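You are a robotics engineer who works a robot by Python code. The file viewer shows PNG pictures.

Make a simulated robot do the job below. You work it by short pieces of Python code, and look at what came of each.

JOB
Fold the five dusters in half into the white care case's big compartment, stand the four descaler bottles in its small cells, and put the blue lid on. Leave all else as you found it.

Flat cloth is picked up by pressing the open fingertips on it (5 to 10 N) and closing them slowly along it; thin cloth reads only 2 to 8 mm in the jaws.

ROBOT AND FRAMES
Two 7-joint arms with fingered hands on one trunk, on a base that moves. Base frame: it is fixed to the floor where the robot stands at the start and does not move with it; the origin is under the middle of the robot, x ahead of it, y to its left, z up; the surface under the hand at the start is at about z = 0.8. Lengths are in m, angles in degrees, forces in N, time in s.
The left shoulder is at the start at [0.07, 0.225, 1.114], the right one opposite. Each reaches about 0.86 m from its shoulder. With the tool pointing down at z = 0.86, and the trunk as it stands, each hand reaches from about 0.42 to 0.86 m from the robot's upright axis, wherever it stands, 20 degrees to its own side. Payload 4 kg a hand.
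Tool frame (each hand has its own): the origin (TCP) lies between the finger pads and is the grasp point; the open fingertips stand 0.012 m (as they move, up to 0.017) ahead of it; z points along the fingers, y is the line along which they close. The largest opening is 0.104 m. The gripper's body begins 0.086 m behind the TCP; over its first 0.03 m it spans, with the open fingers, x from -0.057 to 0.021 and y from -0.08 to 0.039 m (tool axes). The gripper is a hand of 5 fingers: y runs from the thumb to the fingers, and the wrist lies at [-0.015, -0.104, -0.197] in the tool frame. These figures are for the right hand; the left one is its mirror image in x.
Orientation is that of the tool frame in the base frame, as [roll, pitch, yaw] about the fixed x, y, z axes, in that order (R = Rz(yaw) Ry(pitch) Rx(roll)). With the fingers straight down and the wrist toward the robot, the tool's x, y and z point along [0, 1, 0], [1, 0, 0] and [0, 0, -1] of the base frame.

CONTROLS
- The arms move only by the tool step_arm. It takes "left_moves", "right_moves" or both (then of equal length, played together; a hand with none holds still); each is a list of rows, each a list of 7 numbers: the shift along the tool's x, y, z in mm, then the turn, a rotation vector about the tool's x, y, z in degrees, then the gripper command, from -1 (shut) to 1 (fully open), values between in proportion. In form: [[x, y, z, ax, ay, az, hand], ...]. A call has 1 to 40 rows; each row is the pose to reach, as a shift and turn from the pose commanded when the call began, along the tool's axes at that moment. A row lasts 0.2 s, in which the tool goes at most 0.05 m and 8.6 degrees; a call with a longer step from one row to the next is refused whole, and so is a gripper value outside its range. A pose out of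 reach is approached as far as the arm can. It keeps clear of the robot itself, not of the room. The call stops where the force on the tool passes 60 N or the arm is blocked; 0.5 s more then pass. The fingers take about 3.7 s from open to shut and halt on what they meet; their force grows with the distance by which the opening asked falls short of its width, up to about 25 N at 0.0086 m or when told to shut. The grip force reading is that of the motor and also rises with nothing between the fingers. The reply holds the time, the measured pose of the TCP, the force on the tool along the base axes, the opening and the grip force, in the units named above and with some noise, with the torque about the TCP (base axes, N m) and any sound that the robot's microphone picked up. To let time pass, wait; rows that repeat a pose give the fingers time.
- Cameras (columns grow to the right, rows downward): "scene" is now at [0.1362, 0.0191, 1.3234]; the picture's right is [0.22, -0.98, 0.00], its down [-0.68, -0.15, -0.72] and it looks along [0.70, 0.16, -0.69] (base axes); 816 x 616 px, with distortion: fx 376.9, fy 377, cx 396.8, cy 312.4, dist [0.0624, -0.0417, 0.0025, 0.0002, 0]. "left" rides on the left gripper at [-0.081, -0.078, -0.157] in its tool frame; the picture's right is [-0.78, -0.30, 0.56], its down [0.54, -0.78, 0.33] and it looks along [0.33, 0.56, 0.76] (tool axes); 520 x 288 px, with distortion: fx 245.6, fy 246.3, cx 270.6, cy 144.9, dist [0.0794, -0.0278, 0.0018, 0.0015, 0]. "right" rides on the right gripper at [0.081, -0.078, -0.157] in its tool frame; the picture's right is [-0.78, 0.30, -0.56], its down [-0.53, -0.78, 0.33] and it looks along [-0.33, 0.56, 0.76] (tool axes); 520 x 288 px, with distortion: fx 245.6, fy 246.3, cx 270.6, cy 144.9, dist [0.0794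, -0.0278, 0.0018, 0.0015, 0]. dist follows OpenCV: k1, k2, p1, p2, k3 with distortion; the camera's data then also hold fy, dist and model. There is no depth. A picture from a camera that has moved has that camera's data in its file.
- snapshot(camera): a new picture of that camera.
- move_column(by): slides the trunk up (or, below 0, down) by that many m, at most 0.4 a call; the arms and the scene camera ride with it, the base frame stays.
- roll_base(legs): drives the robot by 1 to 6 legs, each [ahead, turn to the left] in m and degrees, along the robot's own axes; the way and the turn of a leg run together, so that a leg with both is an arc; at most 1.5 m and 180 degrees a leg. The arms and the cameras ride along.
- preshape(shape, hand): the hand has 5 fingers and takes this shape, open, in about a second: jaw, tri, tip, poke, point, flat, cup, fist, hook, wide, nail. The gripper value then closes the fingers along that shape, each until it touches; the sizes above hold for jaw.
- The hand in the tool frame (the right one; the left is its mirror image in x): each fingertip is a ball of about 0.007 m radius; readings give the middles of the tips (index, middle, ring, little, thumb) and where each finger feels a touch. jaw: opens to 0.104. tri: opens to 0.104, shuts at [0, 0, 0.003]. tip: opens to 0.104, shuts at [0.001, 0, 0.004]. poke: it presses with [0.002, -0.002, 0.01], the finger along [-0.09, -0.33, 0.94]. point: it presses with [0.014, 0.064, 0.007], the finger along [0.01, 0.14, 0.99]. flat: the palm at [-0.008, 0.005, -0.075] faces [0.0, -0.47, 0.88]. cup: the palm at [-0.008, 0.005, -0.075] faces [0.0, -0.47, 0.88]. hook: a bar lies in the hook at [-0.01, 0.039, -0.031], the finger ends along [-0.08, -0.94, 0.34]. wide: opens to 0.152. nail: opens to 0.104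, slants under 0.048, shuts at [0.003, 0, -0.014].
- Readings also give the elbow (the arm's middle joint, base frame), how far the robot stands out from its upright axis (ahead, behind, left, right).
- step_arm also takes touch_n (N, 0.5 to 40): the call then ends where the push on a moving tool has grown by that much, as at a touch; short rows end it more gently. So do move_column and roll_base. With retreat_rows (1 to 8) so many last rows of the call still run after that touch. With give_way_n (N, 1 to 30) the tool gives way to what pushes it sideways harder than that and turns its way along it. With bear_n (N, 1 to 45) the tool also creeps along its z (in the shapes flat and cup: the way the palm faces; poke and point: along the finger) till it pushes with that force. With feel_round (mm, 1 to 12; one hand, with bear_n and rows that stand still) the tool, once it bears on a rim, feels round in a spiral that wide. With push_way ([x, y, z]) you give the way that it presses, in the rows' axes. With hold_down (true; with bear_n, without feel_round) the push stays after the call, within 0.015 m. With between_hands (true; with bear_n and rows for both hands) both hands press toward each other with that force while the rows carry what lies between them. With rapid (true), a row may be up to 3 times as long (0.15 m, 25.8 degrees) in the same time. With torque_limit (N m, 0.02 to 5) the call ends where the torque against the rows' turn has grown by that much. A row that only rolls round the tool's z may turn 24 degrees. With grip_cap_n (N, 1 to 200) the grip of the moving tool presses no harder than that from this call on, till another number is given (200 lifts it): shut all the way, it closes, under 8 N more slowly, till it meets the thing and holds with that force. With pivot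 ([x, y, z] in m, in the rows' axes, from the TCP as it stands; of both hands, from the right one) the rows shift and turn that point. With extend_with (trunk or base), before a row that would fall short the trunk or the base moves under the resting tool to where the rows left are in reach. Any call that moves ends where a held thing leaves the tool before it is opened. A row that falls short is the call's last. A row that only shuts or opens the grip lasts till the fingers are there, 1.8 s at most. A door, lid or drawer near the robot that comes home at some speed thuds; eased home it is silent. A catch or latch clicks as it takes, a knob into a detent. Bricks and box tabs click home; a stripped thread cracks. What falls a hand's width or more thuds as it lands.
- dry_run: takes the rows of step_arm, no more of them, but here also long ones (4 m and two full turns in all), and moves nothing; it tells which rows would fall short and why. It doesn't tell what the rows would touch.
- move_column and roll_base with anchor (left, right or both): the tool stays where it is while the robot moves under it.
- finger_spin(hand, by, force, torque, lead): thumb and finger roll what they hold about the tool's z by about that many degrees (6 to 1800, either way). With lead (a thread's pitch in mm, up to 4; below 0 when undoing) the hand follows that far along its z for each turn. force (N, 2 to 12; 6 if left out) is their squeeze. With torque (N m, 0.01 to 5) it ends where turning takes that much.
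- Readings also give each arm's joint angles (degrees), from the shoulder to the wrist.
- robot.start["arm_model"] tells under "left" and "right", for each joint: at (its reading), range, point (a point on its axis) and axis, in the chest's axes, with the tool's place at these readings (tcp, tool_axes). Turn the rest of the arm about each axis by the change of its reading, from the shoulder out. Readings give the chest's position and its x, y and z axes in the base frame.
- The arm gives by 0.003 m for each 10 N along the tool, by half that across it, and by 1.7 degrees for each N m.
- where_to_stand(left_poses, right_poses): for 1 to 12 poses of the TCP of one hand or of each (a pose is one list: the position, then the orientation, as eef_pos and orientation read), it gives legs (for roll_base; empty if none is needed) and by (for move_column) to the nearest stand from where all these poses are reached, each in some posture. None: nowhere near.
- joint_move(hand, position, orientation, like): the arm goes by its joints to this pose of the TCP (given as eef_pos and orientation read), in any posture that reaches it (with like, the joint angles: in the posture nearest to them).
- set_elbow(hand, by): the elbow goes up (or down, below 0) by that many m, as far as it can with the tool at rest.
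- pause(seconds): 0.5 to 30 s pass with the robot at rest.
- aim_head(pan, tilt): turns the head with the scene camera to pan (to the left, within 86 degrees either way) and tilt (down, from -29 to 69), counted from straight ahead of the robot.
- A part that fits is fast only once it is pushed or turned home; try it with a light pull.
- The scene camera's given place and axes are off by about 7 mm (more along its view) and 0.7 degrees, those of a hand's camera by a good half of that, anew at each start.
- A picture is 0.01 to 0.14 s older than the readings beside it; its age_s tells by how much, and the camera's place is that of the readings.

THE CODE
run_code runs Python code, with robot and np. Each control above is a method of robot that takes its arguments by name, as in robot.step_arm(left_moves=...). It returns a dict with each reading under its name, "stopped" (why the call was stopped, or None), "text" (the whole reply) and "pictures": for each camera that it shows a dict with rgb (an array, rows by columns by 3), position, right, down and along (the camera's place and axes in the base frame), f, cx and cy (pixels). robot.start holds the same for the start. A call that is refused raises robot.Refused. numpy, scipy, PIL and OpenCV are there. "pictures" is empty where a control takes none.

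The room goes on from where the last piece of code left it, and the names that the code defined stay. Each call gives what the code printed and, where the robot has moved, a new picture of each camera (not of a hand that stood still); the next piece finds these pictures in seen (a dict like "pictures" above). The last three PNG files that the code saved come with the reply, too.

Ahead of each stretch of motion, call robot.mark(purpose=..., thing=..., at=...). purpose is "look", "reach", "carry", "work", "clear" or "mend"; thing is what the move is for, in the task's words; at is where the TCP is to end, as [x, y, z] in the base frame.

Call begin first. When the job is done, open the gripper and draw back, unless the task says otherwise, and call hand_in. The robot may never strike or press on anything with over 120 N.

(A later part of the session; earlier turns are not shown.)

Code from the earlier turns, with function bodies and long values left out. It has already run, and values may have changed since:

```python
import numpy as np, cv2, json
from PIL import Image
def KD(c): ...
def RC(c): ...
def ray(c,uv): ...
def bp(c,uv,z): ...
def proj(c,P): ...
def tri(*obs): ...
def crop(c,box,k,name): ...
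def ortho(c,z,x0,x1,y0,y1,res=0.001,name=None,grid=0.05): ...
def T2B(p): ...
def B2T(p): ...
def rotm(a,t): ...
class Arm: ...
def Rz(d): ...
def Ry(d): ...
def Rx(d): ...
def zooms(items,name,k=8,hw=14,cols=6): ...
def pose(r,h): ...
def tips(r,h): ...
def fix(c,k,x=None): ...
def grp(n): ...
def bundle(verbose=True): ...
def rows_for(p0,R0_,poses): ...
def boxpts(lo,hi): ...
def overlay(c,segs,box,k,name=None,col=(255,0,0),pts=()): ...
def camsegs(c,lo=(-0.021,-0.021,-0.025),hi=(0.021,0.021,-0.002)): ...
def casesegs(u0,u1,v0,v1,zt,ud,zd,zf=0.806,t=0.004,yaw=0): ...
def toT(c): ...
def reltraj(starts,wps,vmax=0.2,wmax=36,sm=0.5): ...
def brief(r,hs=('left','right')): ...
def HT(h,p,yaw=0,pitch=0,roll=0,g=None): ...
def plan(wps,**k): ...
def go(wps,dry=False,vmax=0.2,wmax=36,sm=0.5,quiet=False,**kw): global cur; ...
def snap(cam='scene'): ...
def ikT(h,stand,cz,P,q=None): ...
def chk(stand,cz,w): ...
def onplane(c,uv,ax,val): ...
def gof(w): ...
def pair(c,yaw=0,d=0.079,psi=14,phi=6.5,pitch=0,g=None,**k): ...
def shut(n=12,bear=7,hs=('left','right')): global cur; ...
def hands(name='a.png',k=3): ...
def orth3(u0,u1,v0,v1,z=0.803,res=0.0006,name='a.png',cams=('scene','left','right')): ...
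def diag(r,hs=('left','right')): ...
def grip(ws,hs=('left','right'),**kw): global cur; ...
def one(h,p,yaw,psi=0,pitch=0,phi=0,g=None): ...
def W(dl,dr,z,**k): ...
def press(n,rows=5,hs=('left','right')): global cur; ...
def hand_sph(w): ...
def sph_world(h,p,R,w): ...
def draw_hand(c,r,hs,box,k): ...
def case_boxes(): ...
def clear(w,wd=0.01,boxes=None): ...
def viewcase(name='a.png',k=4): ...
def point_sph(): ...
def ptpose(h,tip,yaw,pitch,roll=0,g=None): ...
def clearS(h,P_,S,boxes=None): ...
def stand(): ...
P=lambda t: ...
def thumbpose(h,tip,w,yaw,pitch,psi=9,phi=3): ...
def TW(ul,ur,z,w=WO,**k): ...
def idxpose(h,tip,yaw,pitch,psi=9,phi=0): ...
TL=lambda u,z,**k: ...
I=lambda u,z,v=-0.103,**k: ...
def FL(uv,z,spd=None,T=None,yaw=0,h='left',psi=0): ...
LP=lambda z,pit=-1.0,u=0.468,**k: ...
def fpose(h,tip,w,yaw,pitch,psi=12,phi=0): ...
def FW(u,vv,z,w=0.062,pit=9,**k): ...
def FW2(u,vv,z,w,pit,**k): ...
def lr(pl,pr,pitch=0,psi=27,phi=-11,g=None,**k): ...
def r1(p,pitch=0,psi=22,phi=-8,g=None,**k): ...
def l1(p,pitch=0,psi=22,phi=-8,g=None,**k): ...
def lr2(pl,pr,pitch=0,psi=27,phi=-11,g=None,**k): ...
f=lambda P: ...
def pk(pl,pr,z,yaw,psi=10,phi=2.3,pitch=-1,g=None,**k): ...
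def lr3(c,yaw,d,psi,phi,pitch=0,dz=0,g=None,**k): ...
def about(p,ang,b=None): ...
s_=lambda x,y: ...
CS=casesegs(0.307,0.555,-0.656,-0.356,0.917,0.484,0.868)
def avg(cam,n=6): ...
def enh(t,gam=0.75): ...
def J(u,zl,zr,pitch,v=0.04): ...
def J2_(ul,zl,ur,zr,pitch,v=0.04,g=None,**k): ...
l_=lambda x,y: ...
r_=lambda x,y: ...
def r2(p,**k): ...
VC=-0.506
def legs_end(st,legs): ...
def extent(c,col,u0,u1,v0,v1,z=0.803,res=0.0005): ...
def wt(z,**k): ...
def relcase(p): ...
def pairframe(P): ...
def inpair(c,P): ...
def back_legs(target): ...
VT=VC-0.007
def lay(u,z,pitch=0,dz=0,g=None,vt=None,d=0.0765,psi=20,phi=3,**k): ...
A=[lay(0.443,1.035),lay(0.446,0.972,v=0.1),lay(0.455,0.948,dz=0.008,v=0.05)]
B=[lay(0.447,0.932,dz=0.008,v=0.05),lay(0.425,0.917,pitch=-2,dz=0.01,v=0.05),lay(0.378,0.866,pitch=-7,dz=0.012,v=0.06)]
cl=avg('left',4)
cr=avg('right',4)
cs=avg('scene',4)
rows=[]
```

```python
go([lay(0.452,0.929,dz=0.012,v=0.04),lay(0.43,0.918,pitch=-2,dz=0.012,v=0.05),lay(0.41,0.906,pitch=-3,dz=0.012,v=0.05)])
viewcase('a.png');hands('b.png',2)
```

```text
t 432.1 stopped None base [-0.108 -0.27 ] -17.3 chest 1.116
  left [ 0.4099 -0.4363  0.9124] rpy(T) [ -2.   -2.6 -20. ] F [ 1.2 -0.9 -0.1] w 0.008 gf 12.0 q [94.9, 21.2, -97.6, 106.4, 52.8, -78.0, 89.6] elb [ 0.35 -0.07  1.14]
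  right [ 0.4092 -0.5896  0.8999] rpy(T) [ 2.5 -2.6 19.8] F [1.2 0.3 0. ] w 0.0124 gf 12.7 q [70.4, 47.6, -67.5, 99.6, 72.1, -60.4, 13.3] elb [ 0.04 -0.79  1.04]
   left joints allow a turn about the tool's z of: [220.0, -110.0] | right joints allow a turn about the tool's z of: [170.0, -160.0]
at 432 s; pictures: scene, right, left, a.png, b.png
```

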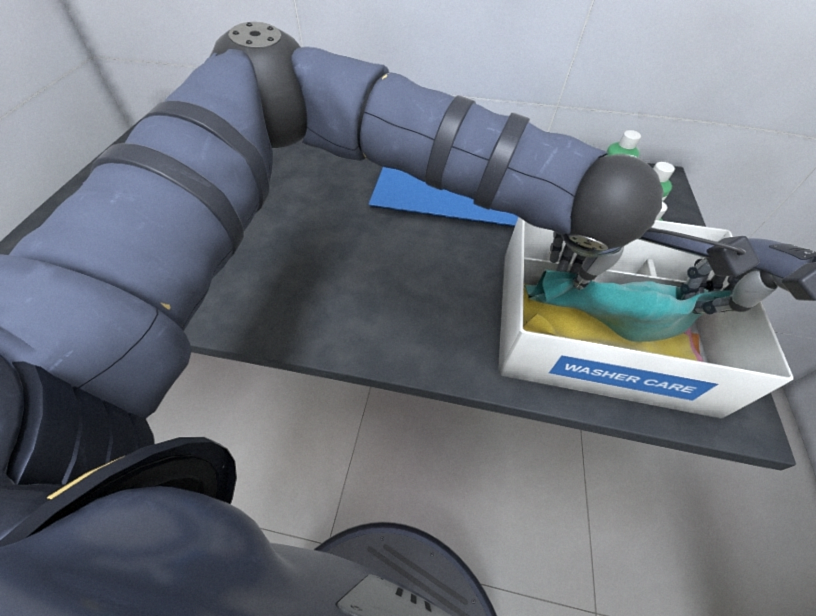

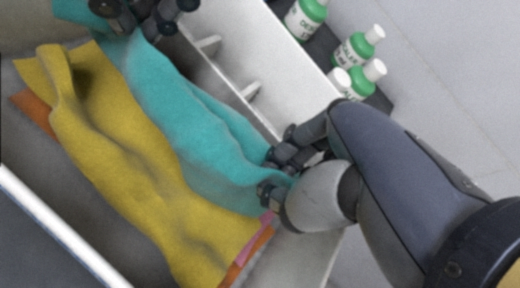

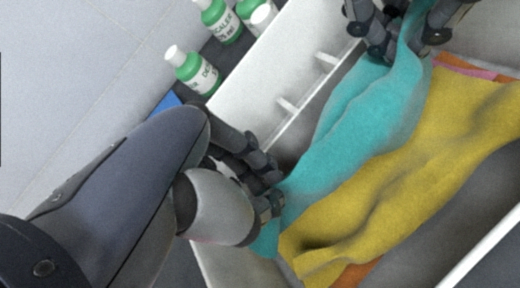

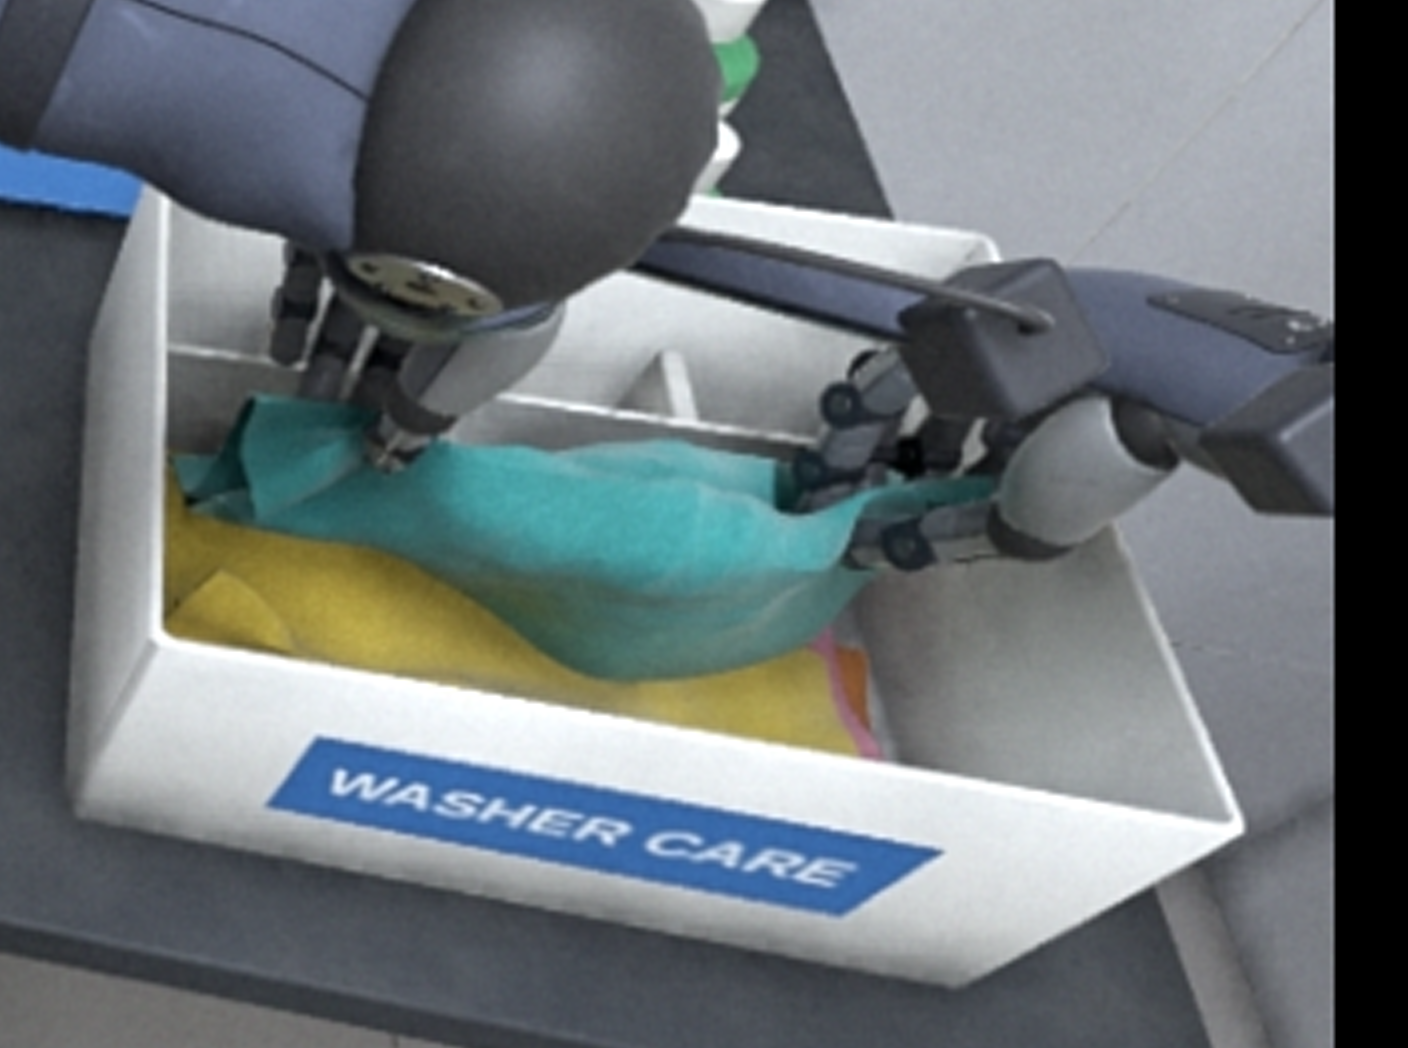

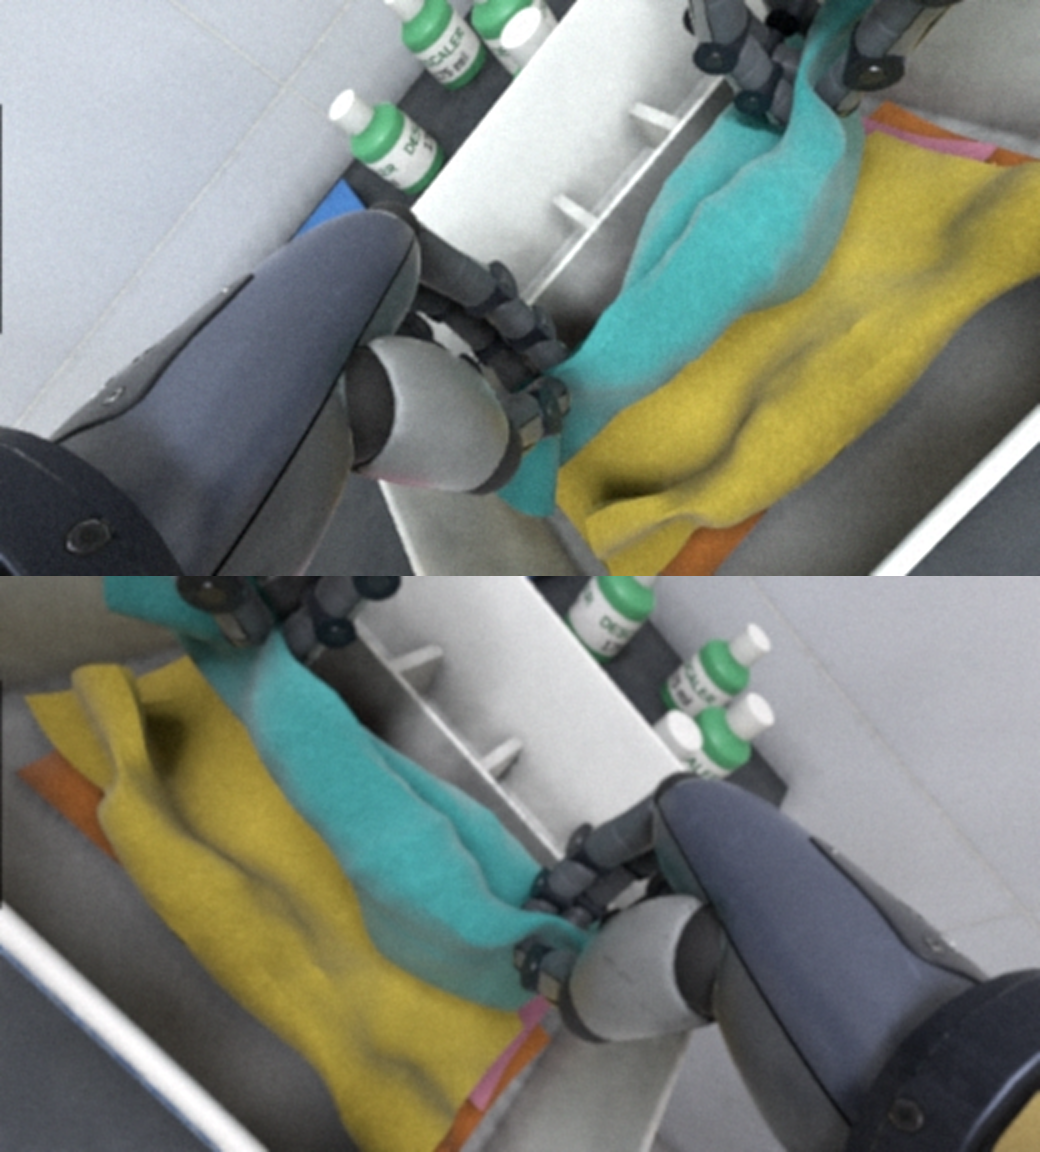

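```python
cl=avg('left',5);cr=avg('right',5);cs=avg('scene',5)
rows=[]
for z in (0.825,0.838,0.85):
    o=[]
    for c in(cs,cl,cr):
        ortho(c,z,0.35,0.50,-0.66,-0.36,0.00055,'b.png',grid=0.025);o.append(enh(np.array(Image.open('b.png'))))
    rows.append(np.vstack(o))
Image.fromarray(np.hstack(rows)).save('b.png')
Image.fromarray(enh(overlay(cs,[],(520,250,740,360),7))).save('a.png')
Image.fromarray(np.hstack([enh(overlay(cl,[],(290,20,450,200),5)),enh(overlay(cr,[],(140,60,300,240),5))])).save('c.png')
```

```text
at 432 s; pictures: b.png, a.png, c.png
```

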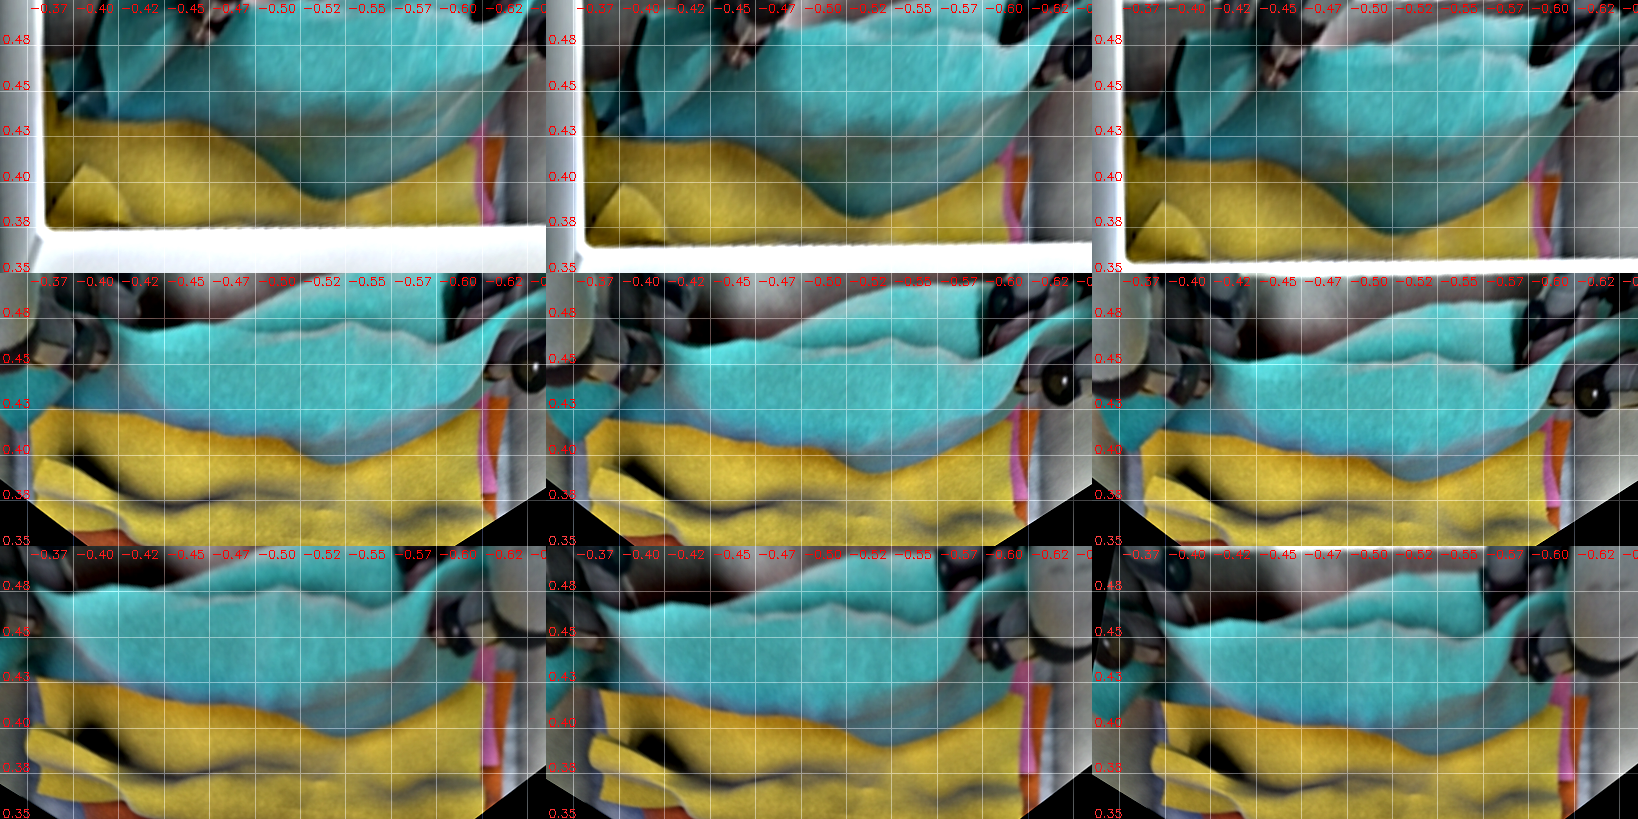

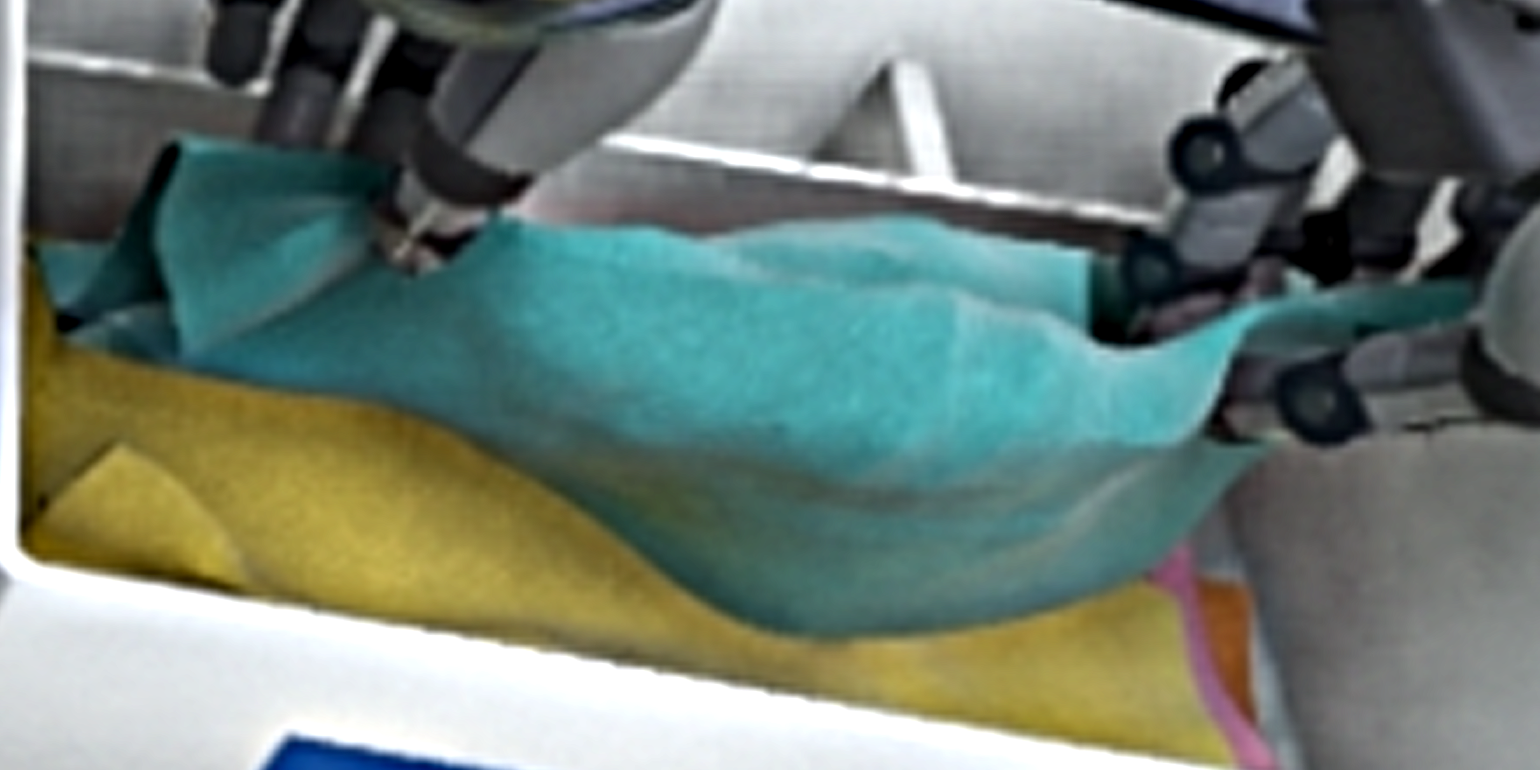

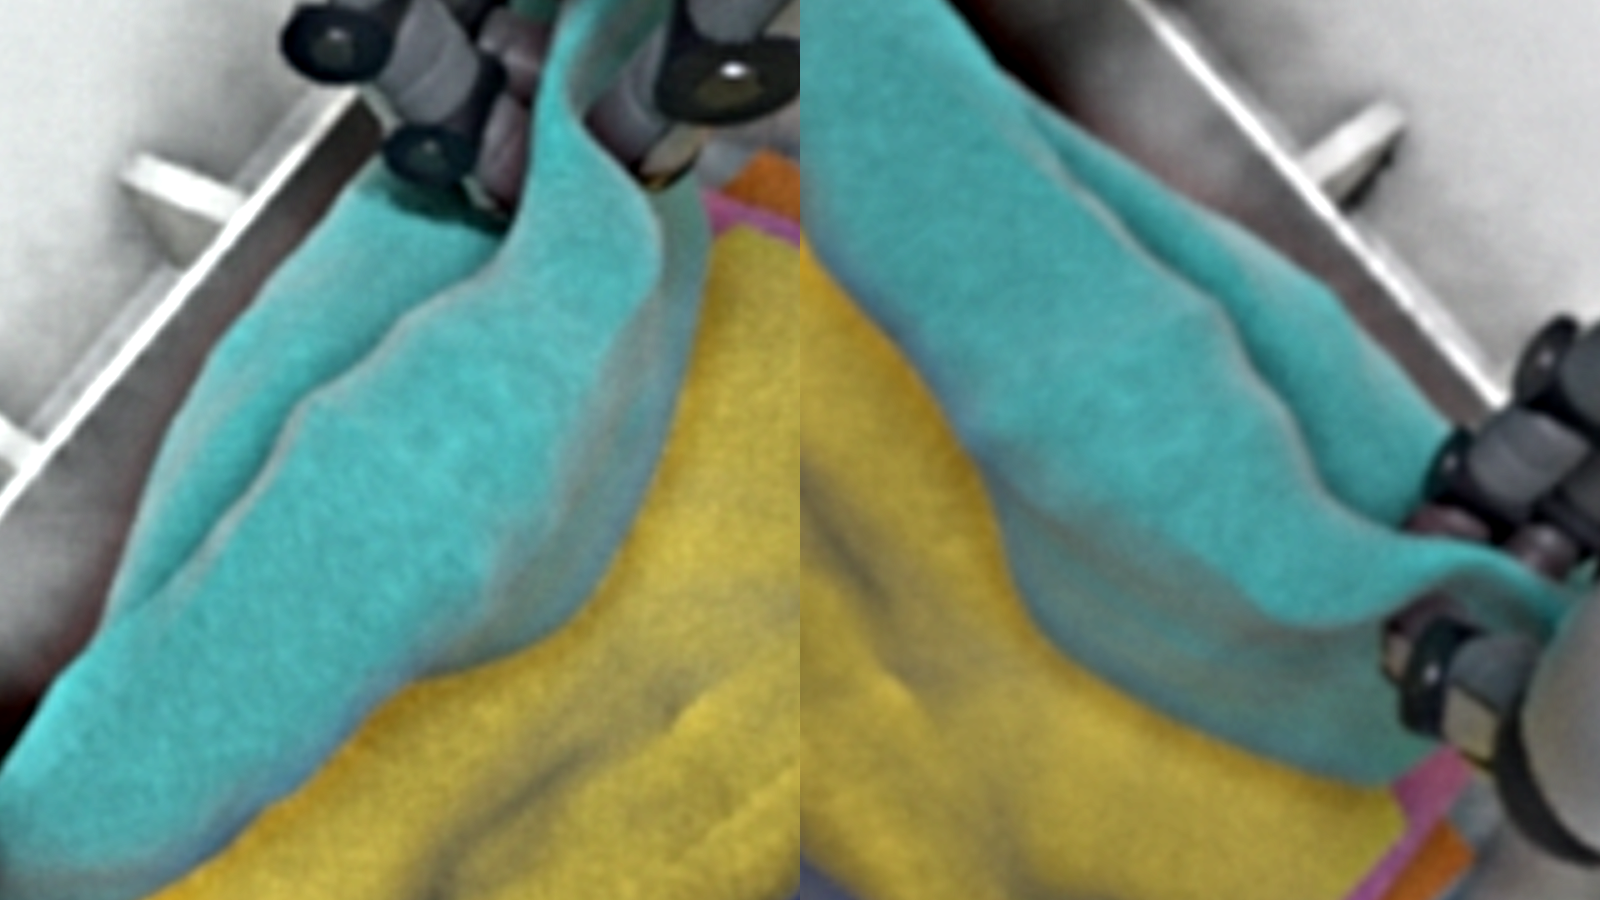

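```python
def lay2(ul,zl,ur,zr,pitch=0,psi=16,phi=2.5,d=0.0795,g=None,vt=None,**k):
    vt=VT if vt is None else vt
    return lr2((ul,vt+d,zl),(ur,vt-d,zr),pitch=pitch,psi=psi,phi=phi,g=g,**k)
Wm=[lay2(0.43,0.937,0.43,0.926,pitch=-2,psi=18,d=0.078,v=0.06),lay2(0.46,0.942,0.464,0.928,pitch=-3,v=0.06),lay2(0.46,0.928,0.464,0.904,pitch=-3,v=0.04)]
for w in Wm: print(clear(w,0.012))
robot.mark(purpose='mend',thing='teal duster',at=list(T2B([0.462,VT,0.916])))
go(Wm)
cl=avg('left',4);cr=avg('right',4);cs=avg('scene',4)
Image.fromarray(enh(overlay(cs,[],(520,220,760,360),6))).save('a.png')
o=[]
for c in(cs,cl,cr):
    ortho(c,0.825,0.36,0.50,-0.66,-0.36,0.0004,'b.png',grid=0.025);o.append(enh(np.array(Image.open('b.png'))))
Image.fromarray(np.vstack(o)).save('b.png')
```

```text
{'near': 82, 'far': 75, 'R': 19, 'L': 37, 'div': 56, 'floor': 110, 'hands': 21}
{'near': 114, 'far': 47, 'R': 19, 'L': 39, 'div': 48, 'floor': 111, 'hands': 17}
{'near': 106, 'far': 36, 'R': 12, 'L': 30, 'div': 24, 'floor': 87, 'hands': 19}
t 435.0 stopped None base [-0.108 -0.27 ] -17.3 chest 1.117
  left [ 0.4596 -0.4336  0.9285] rpy(T) [ -1.9  -2.9 -16.1] F [-0.2 -0.2 -0.9] w 0.008 gf 11.8 q [95.9, 21.2, -96.7, 98.0, 55.1, -76.3, 84.9] elb [ 0.35 -0.07  1.15]
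  right [ 0.4648 -0.5915  0.9048] rpy(T) [ 1.5 -3.3 16.2] F [-0.7 -0.2  1.6] w 0.0124 gf 12.1 q [72.5, 39.5, -67.6, 88.2, 69.0, -60.6, 13.1] elb [ 0.08 -0.77  1.04]
   left joints allow a turn about the tool's z of: [160.0, -120.0] | right joints allow a turn about the tool's z of: [160.0, -90.0]
at 435 s; pictures: scene, right, left, a.png, b.png
```

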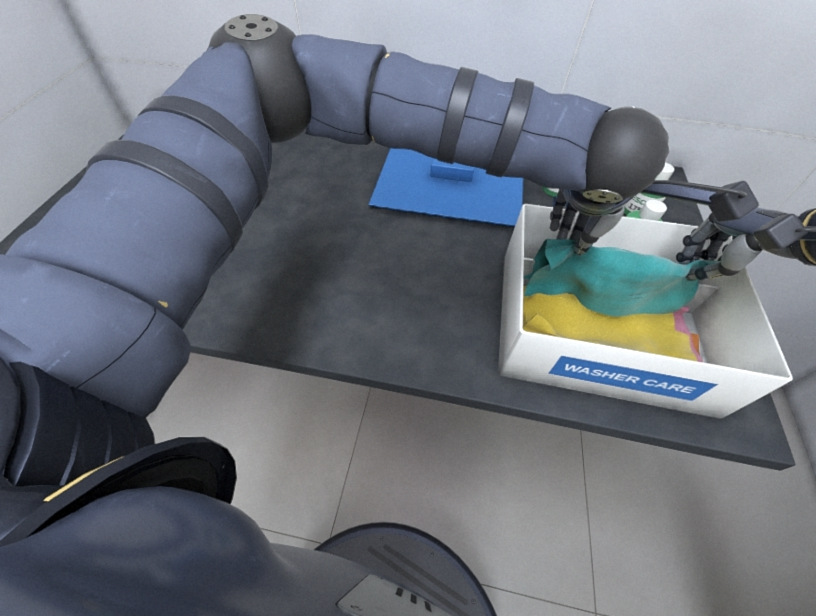

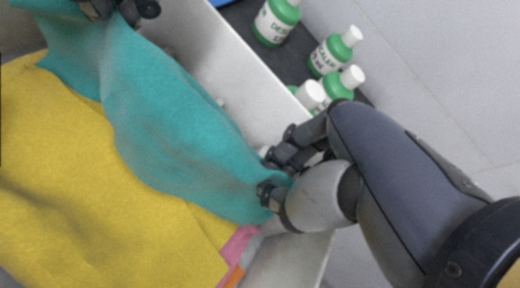

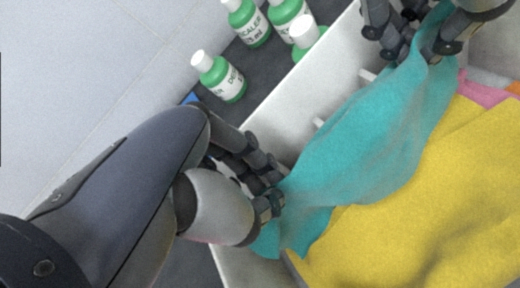

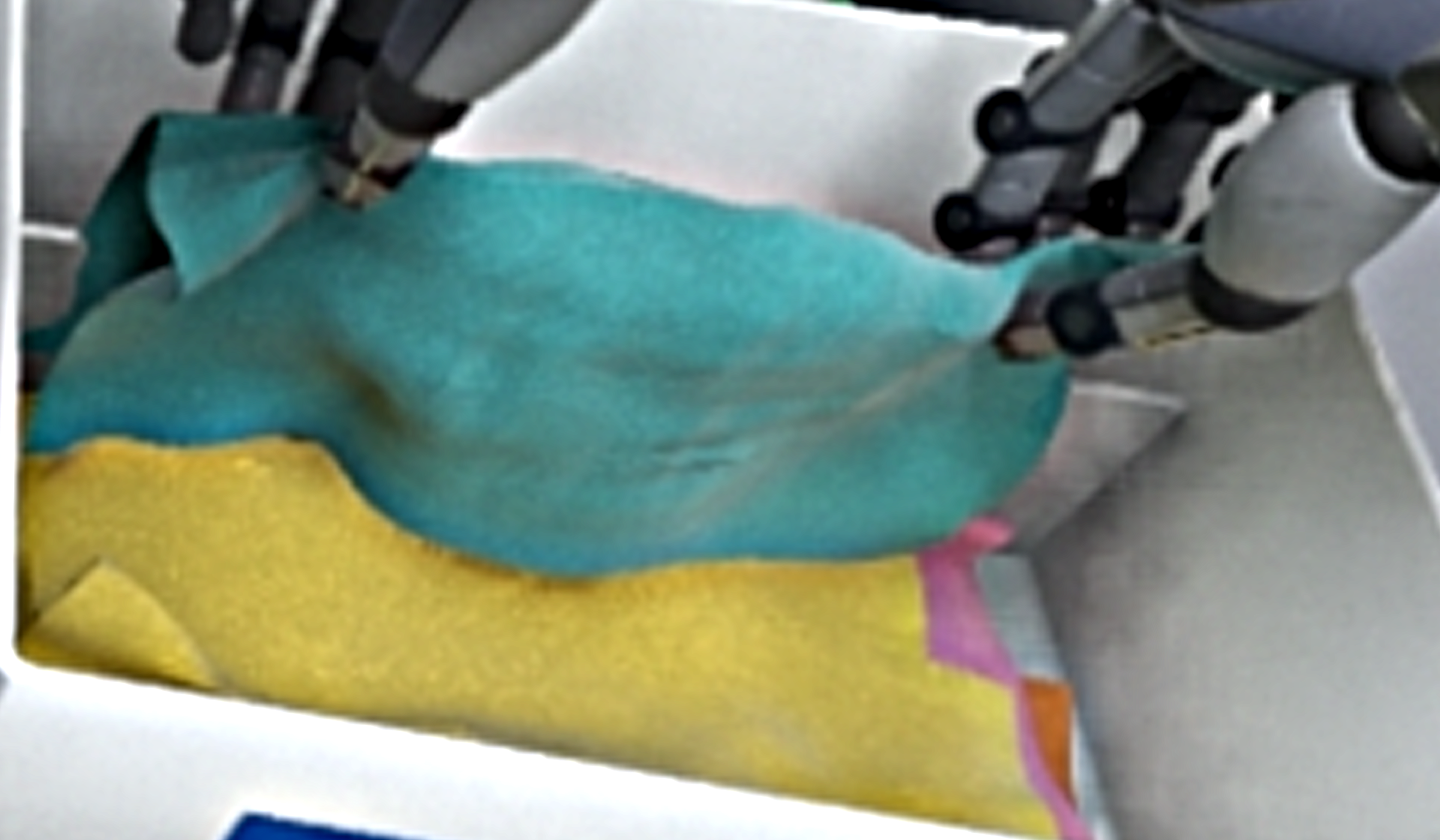

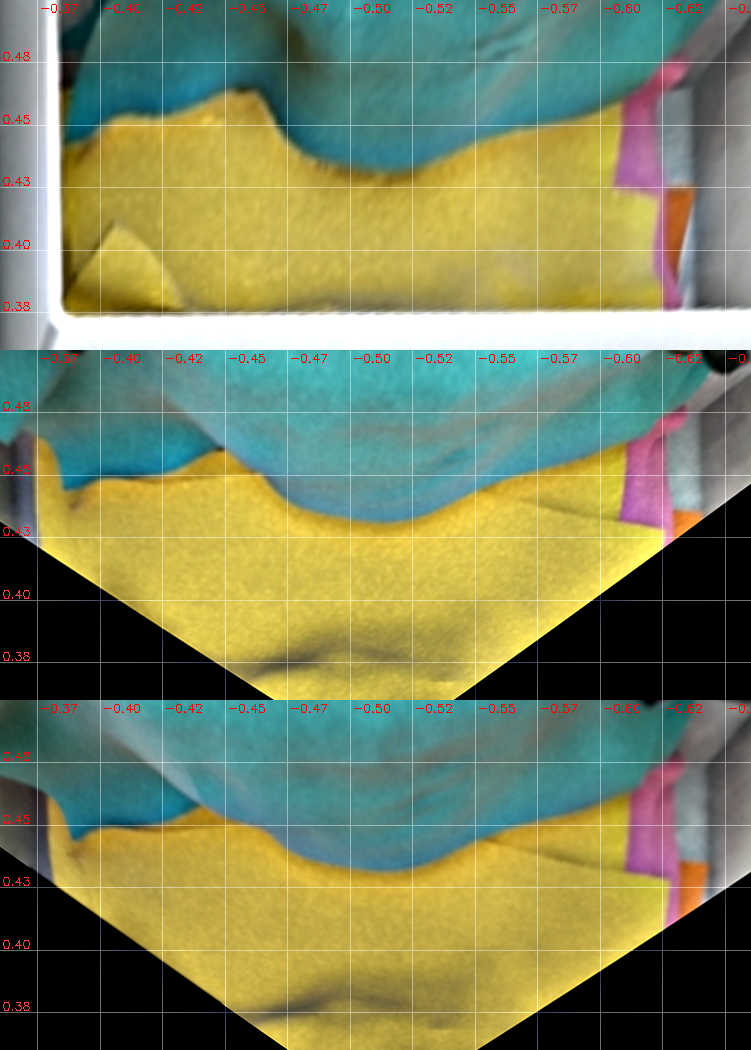

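```python
robot.mark(purpose='work',thing='teal duster',at=list(T2B([0.378,VT,0.866])))
Wb=[lay2(0.435,0.917,0.436,0.894,pitch=-3,v=0.05),lay2(0.405,0.897,0.405,0.878,pitch=-5,psi=18,v=0.05),lay2(0.379,0.873,0.379,0.859,pitch=-7,psi=20,v=0.05)]
for w in Wb: print(clear(w,0.012))
go(Wb)
viewcase('a.png');hands('b.png',2)
```

```text
{'near': 77, 'far': 58, 'R': 12, 'L': 26, 'div': 28, 'floor': 77, 'hands': 20}
{'near': 42, 'far': 87, 'R': 12, 'L': 26, 'div': 38, 'floor': 61, 'hands': 26}
{'near': 15, 'far': 113, 'R': 13, 'L': 27, 'div': 54, 'floor': 41, 'hands': 32}
t 438.1 stopped None base [-0.108 -0.27 ] -17.3 chest 1.1151
  left [ 0.3787 -0.4336  0.8724] rpy(T) [ -0.   -6.5 -19.8] F [-0.5 -2.3 -0.1] w 0.008 gf 12.2 q [91.5, 18.6, -102.2, 112.4, 42.9, -82.6, 98.9] elb [ 0.36 -0.09  1.12]
  right [ 0.3786 -0.5927  0.8587] rpy(T) [ 0.2 -6.3 19.7] F [ 1.3 -1.4  0.2] w 0.0124 gf 12.0 q [63.5, 54.2, -69.2, 108.4, 63.2, -51.8, 17.9] elb [-0.   -0.81  1.03]
   left joints allow a turn about the tool's z of: [60.0, -90.0] | right joints allow a turn about the tool's z of: [150.0, -180.0]
at 438 s; pictures: scene, right, left, a.png, b.png
```

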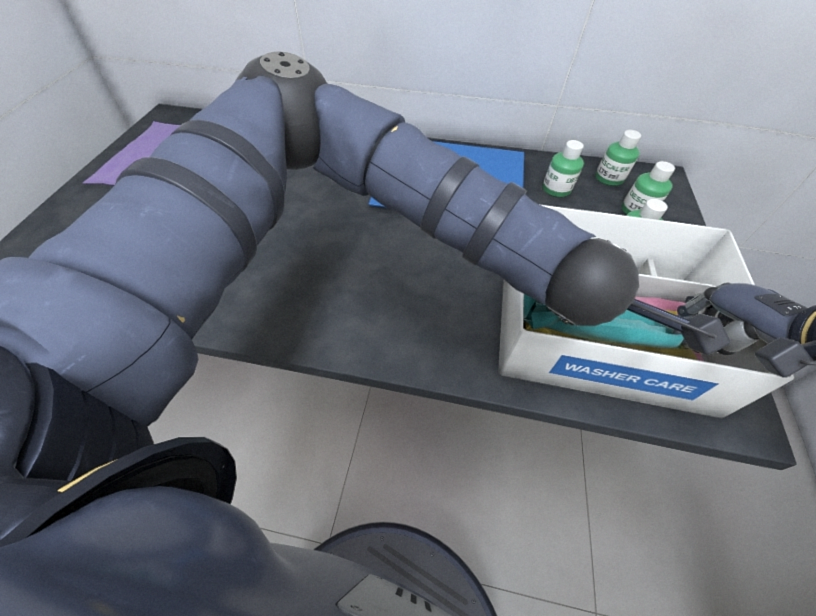

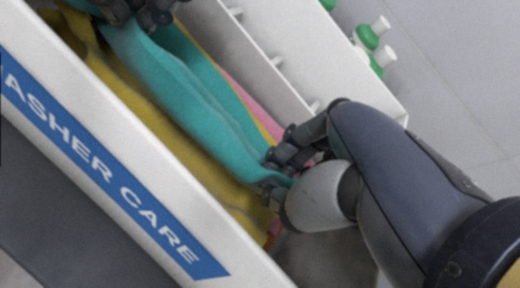

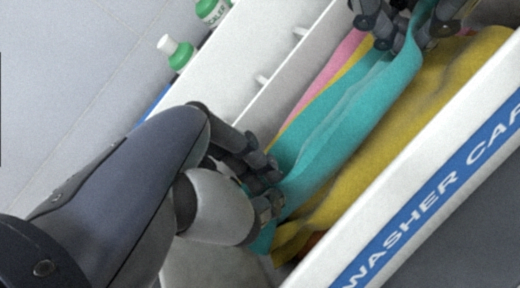

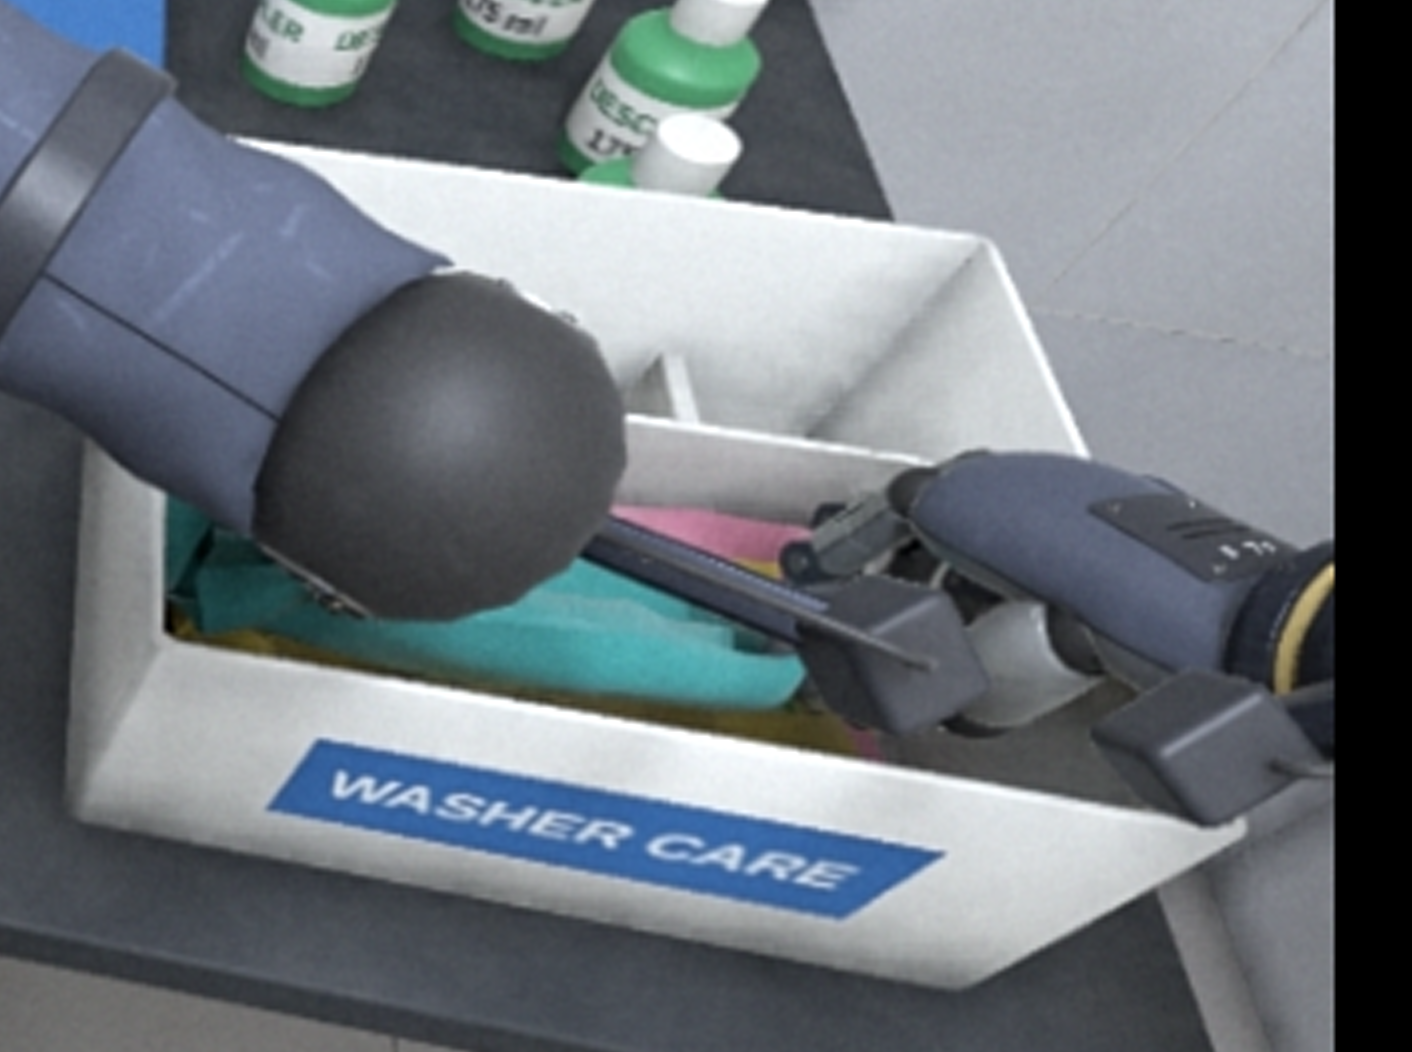

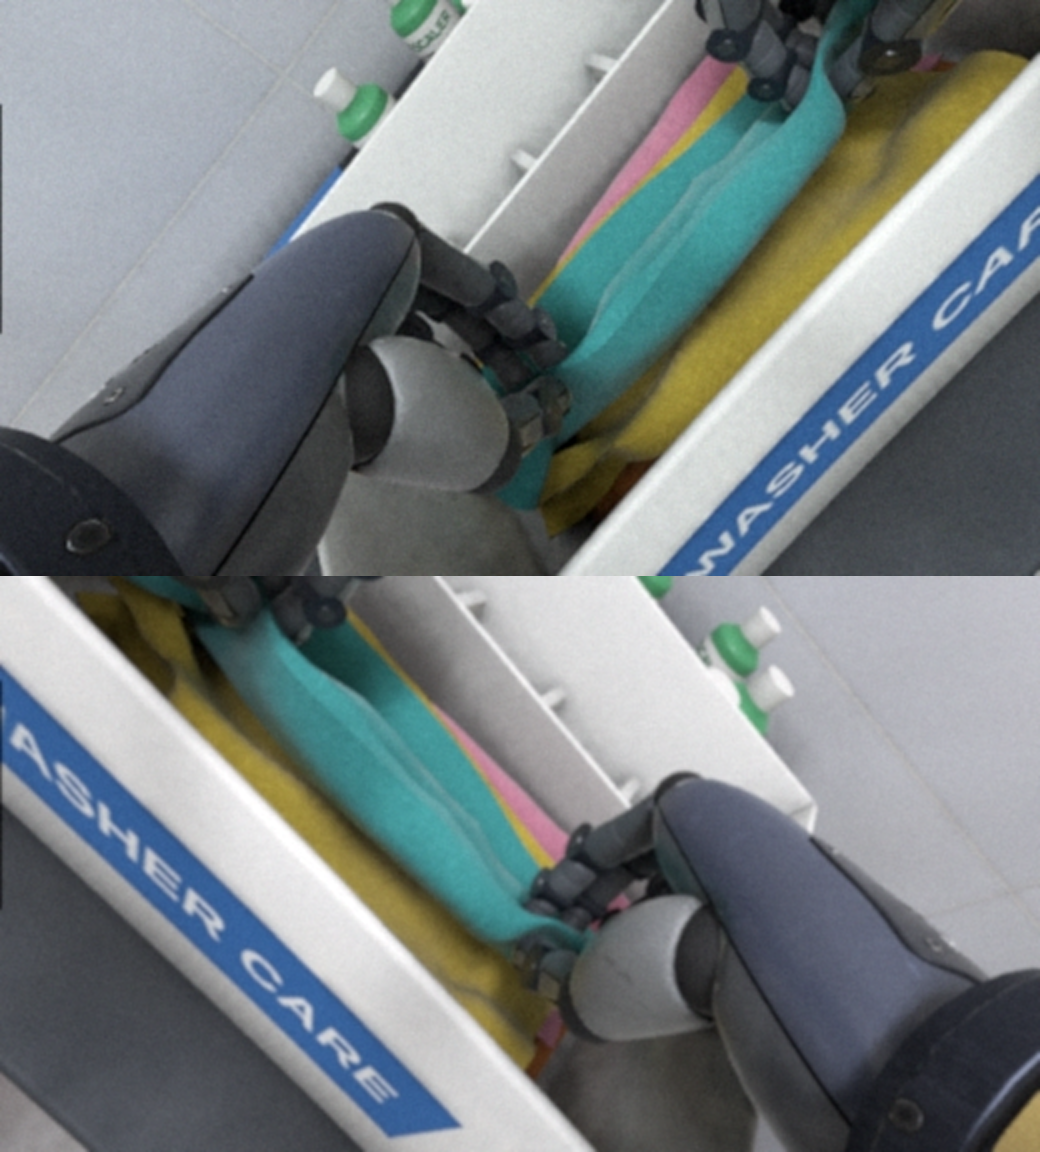

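```python
cl=avg('left',3);cr=avg('right',3)
o=[]
for c in(cl,cr):
    ortho(c,0.828,0.33,0.50,-0.66,-0.36,0.0004,'c.png',grid=0.025);o.append(np.array(Image.open('c.png')))
Image.fromarray(np.vstack(o)).save('c.png')
g28=gof(0.028)
Wr=[lay2(0.379,0.873,0.379,0.859,pitch=-7,psi=20,g=g28,T=1.0),lay2(0.367,0.892,0.367,0.882,pitch=2,psi=20,g=g28,v=0.04),lay2(0.372,0.94,0.372,0.935,pitch=2,psi=20,g=g28,v=0.1),lay2(0.42,1.0,0.42,1.0,psi=18,phi=0,d=0.09,g=gof(0.06))]
for w in Wr: print(clear(w,0.028))
tr=go(Wr,dry=True)
print([min(clear({h:tr[h][i][:2] for h in tr},0.028).values()) for i in range(len(tr['left']))])
```

```text
{'near': 12, 'far': 110, 'R': 13, 'L': 30, 'div': 49, 'floor': 41, 'hands': 32}
{'near': 9, 'far': 116, 'R': 16, 'L': 30, 'div': 63, 'floor': 65, 'hands': 31}
{'near': 32, 'far': 123, 'R': 25, 'L': 39, 'div': 92, 'floor': 118, 'hands': 30}
{'near': 110, 'far': 121, 'R': 79, 'L': 85, 'div': 126, 'floor': 184, 'hands': 29}
16 rows; every row is in reach
left fingertips at the last pose, as now bent (base frame): [[0.55, -0.261, 0.996], [0.549, -0.243, 0.997], [0.544, -0.226, 0.999], [0.546, -0.212, 1.012], [0.534, -0.255, 0.999]]
right fingertips at the last pose, as now bent (base frame): [[0.607, -0.41, 0.997], [0.62, -0.421, 0.997], [0.627, -0.437, 1.0], [0.637, -0.448, 1.012], [0.599, -0.422, 1.0]]
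[12, 12, 12, 12, 12, 12, 11, 10, 9, 11, 14, 19, 30, 29, 29, 29]
at 438 s; pictures: scene, c.png
```

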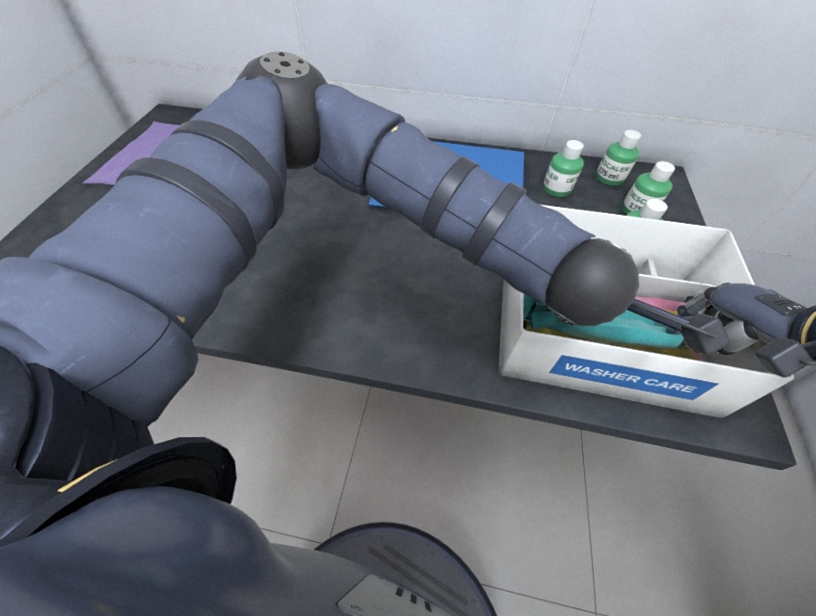

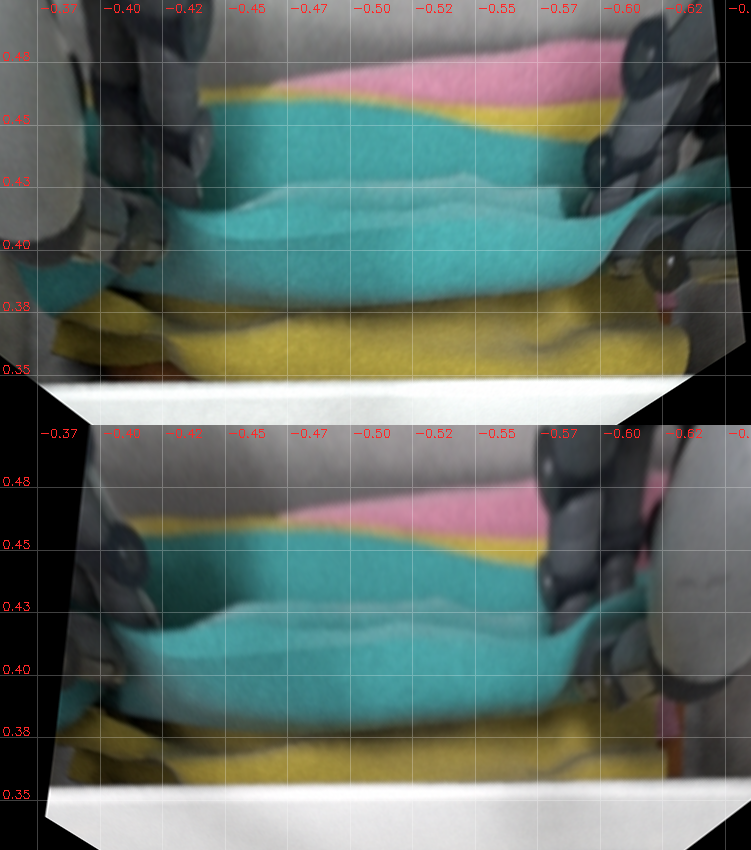

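```python
robot.mark(purpose='clear',thing='teal duster',at=list(T2B([0.42,VT,1.0])))
go(Wr)
cl=avg('left',5);cr=avg('right',5)
o=[]
for c in (cl,cr):
    ortho(c,0.835,0.31,0.49,-0.66,-0.35,0.0003,'a.png',grid=0.02);o.append(np.array(Image.open('a.png')))
Image.fromarray(np.vstack(o)).save('a.png')
viewcase('b.png');hands('c.png',2)
```

```text
t 441.8 stopped None base [-0.108 -0.27 ] -17.3 chest 1.1153
  left [ 0.4201 -0.423   1.0002] rpy(T) [  0.2   0.1 -18.1] F [ 0.2 -0.3 -0.4] w 0.058 gf 0.0 q [103.5, 21.5, -91.4, 102.1, 66.6, -84.8, 81.1] elb [ 0.35 -0.07  1.19]
  right [ 0.42   -0.6026  1.0006] rpy(T) [-0.2  0.1 18.1] F [-0.6 -0.1 -1.7] w 0.0588 gf 0.1 q [83.1, 43.9, -65.5, 94.5, 77.8, -74.0, 13.1] elb [ 0.07 -0.78  1.09]
   left joints allow a turn about the tool's z of: [160.0, -120.0] | right joints allow a turn about the tool's z of: [170.0, -100.0]
at 442 s; pictures: scene, right, left, a.png, b.png, c.png
```

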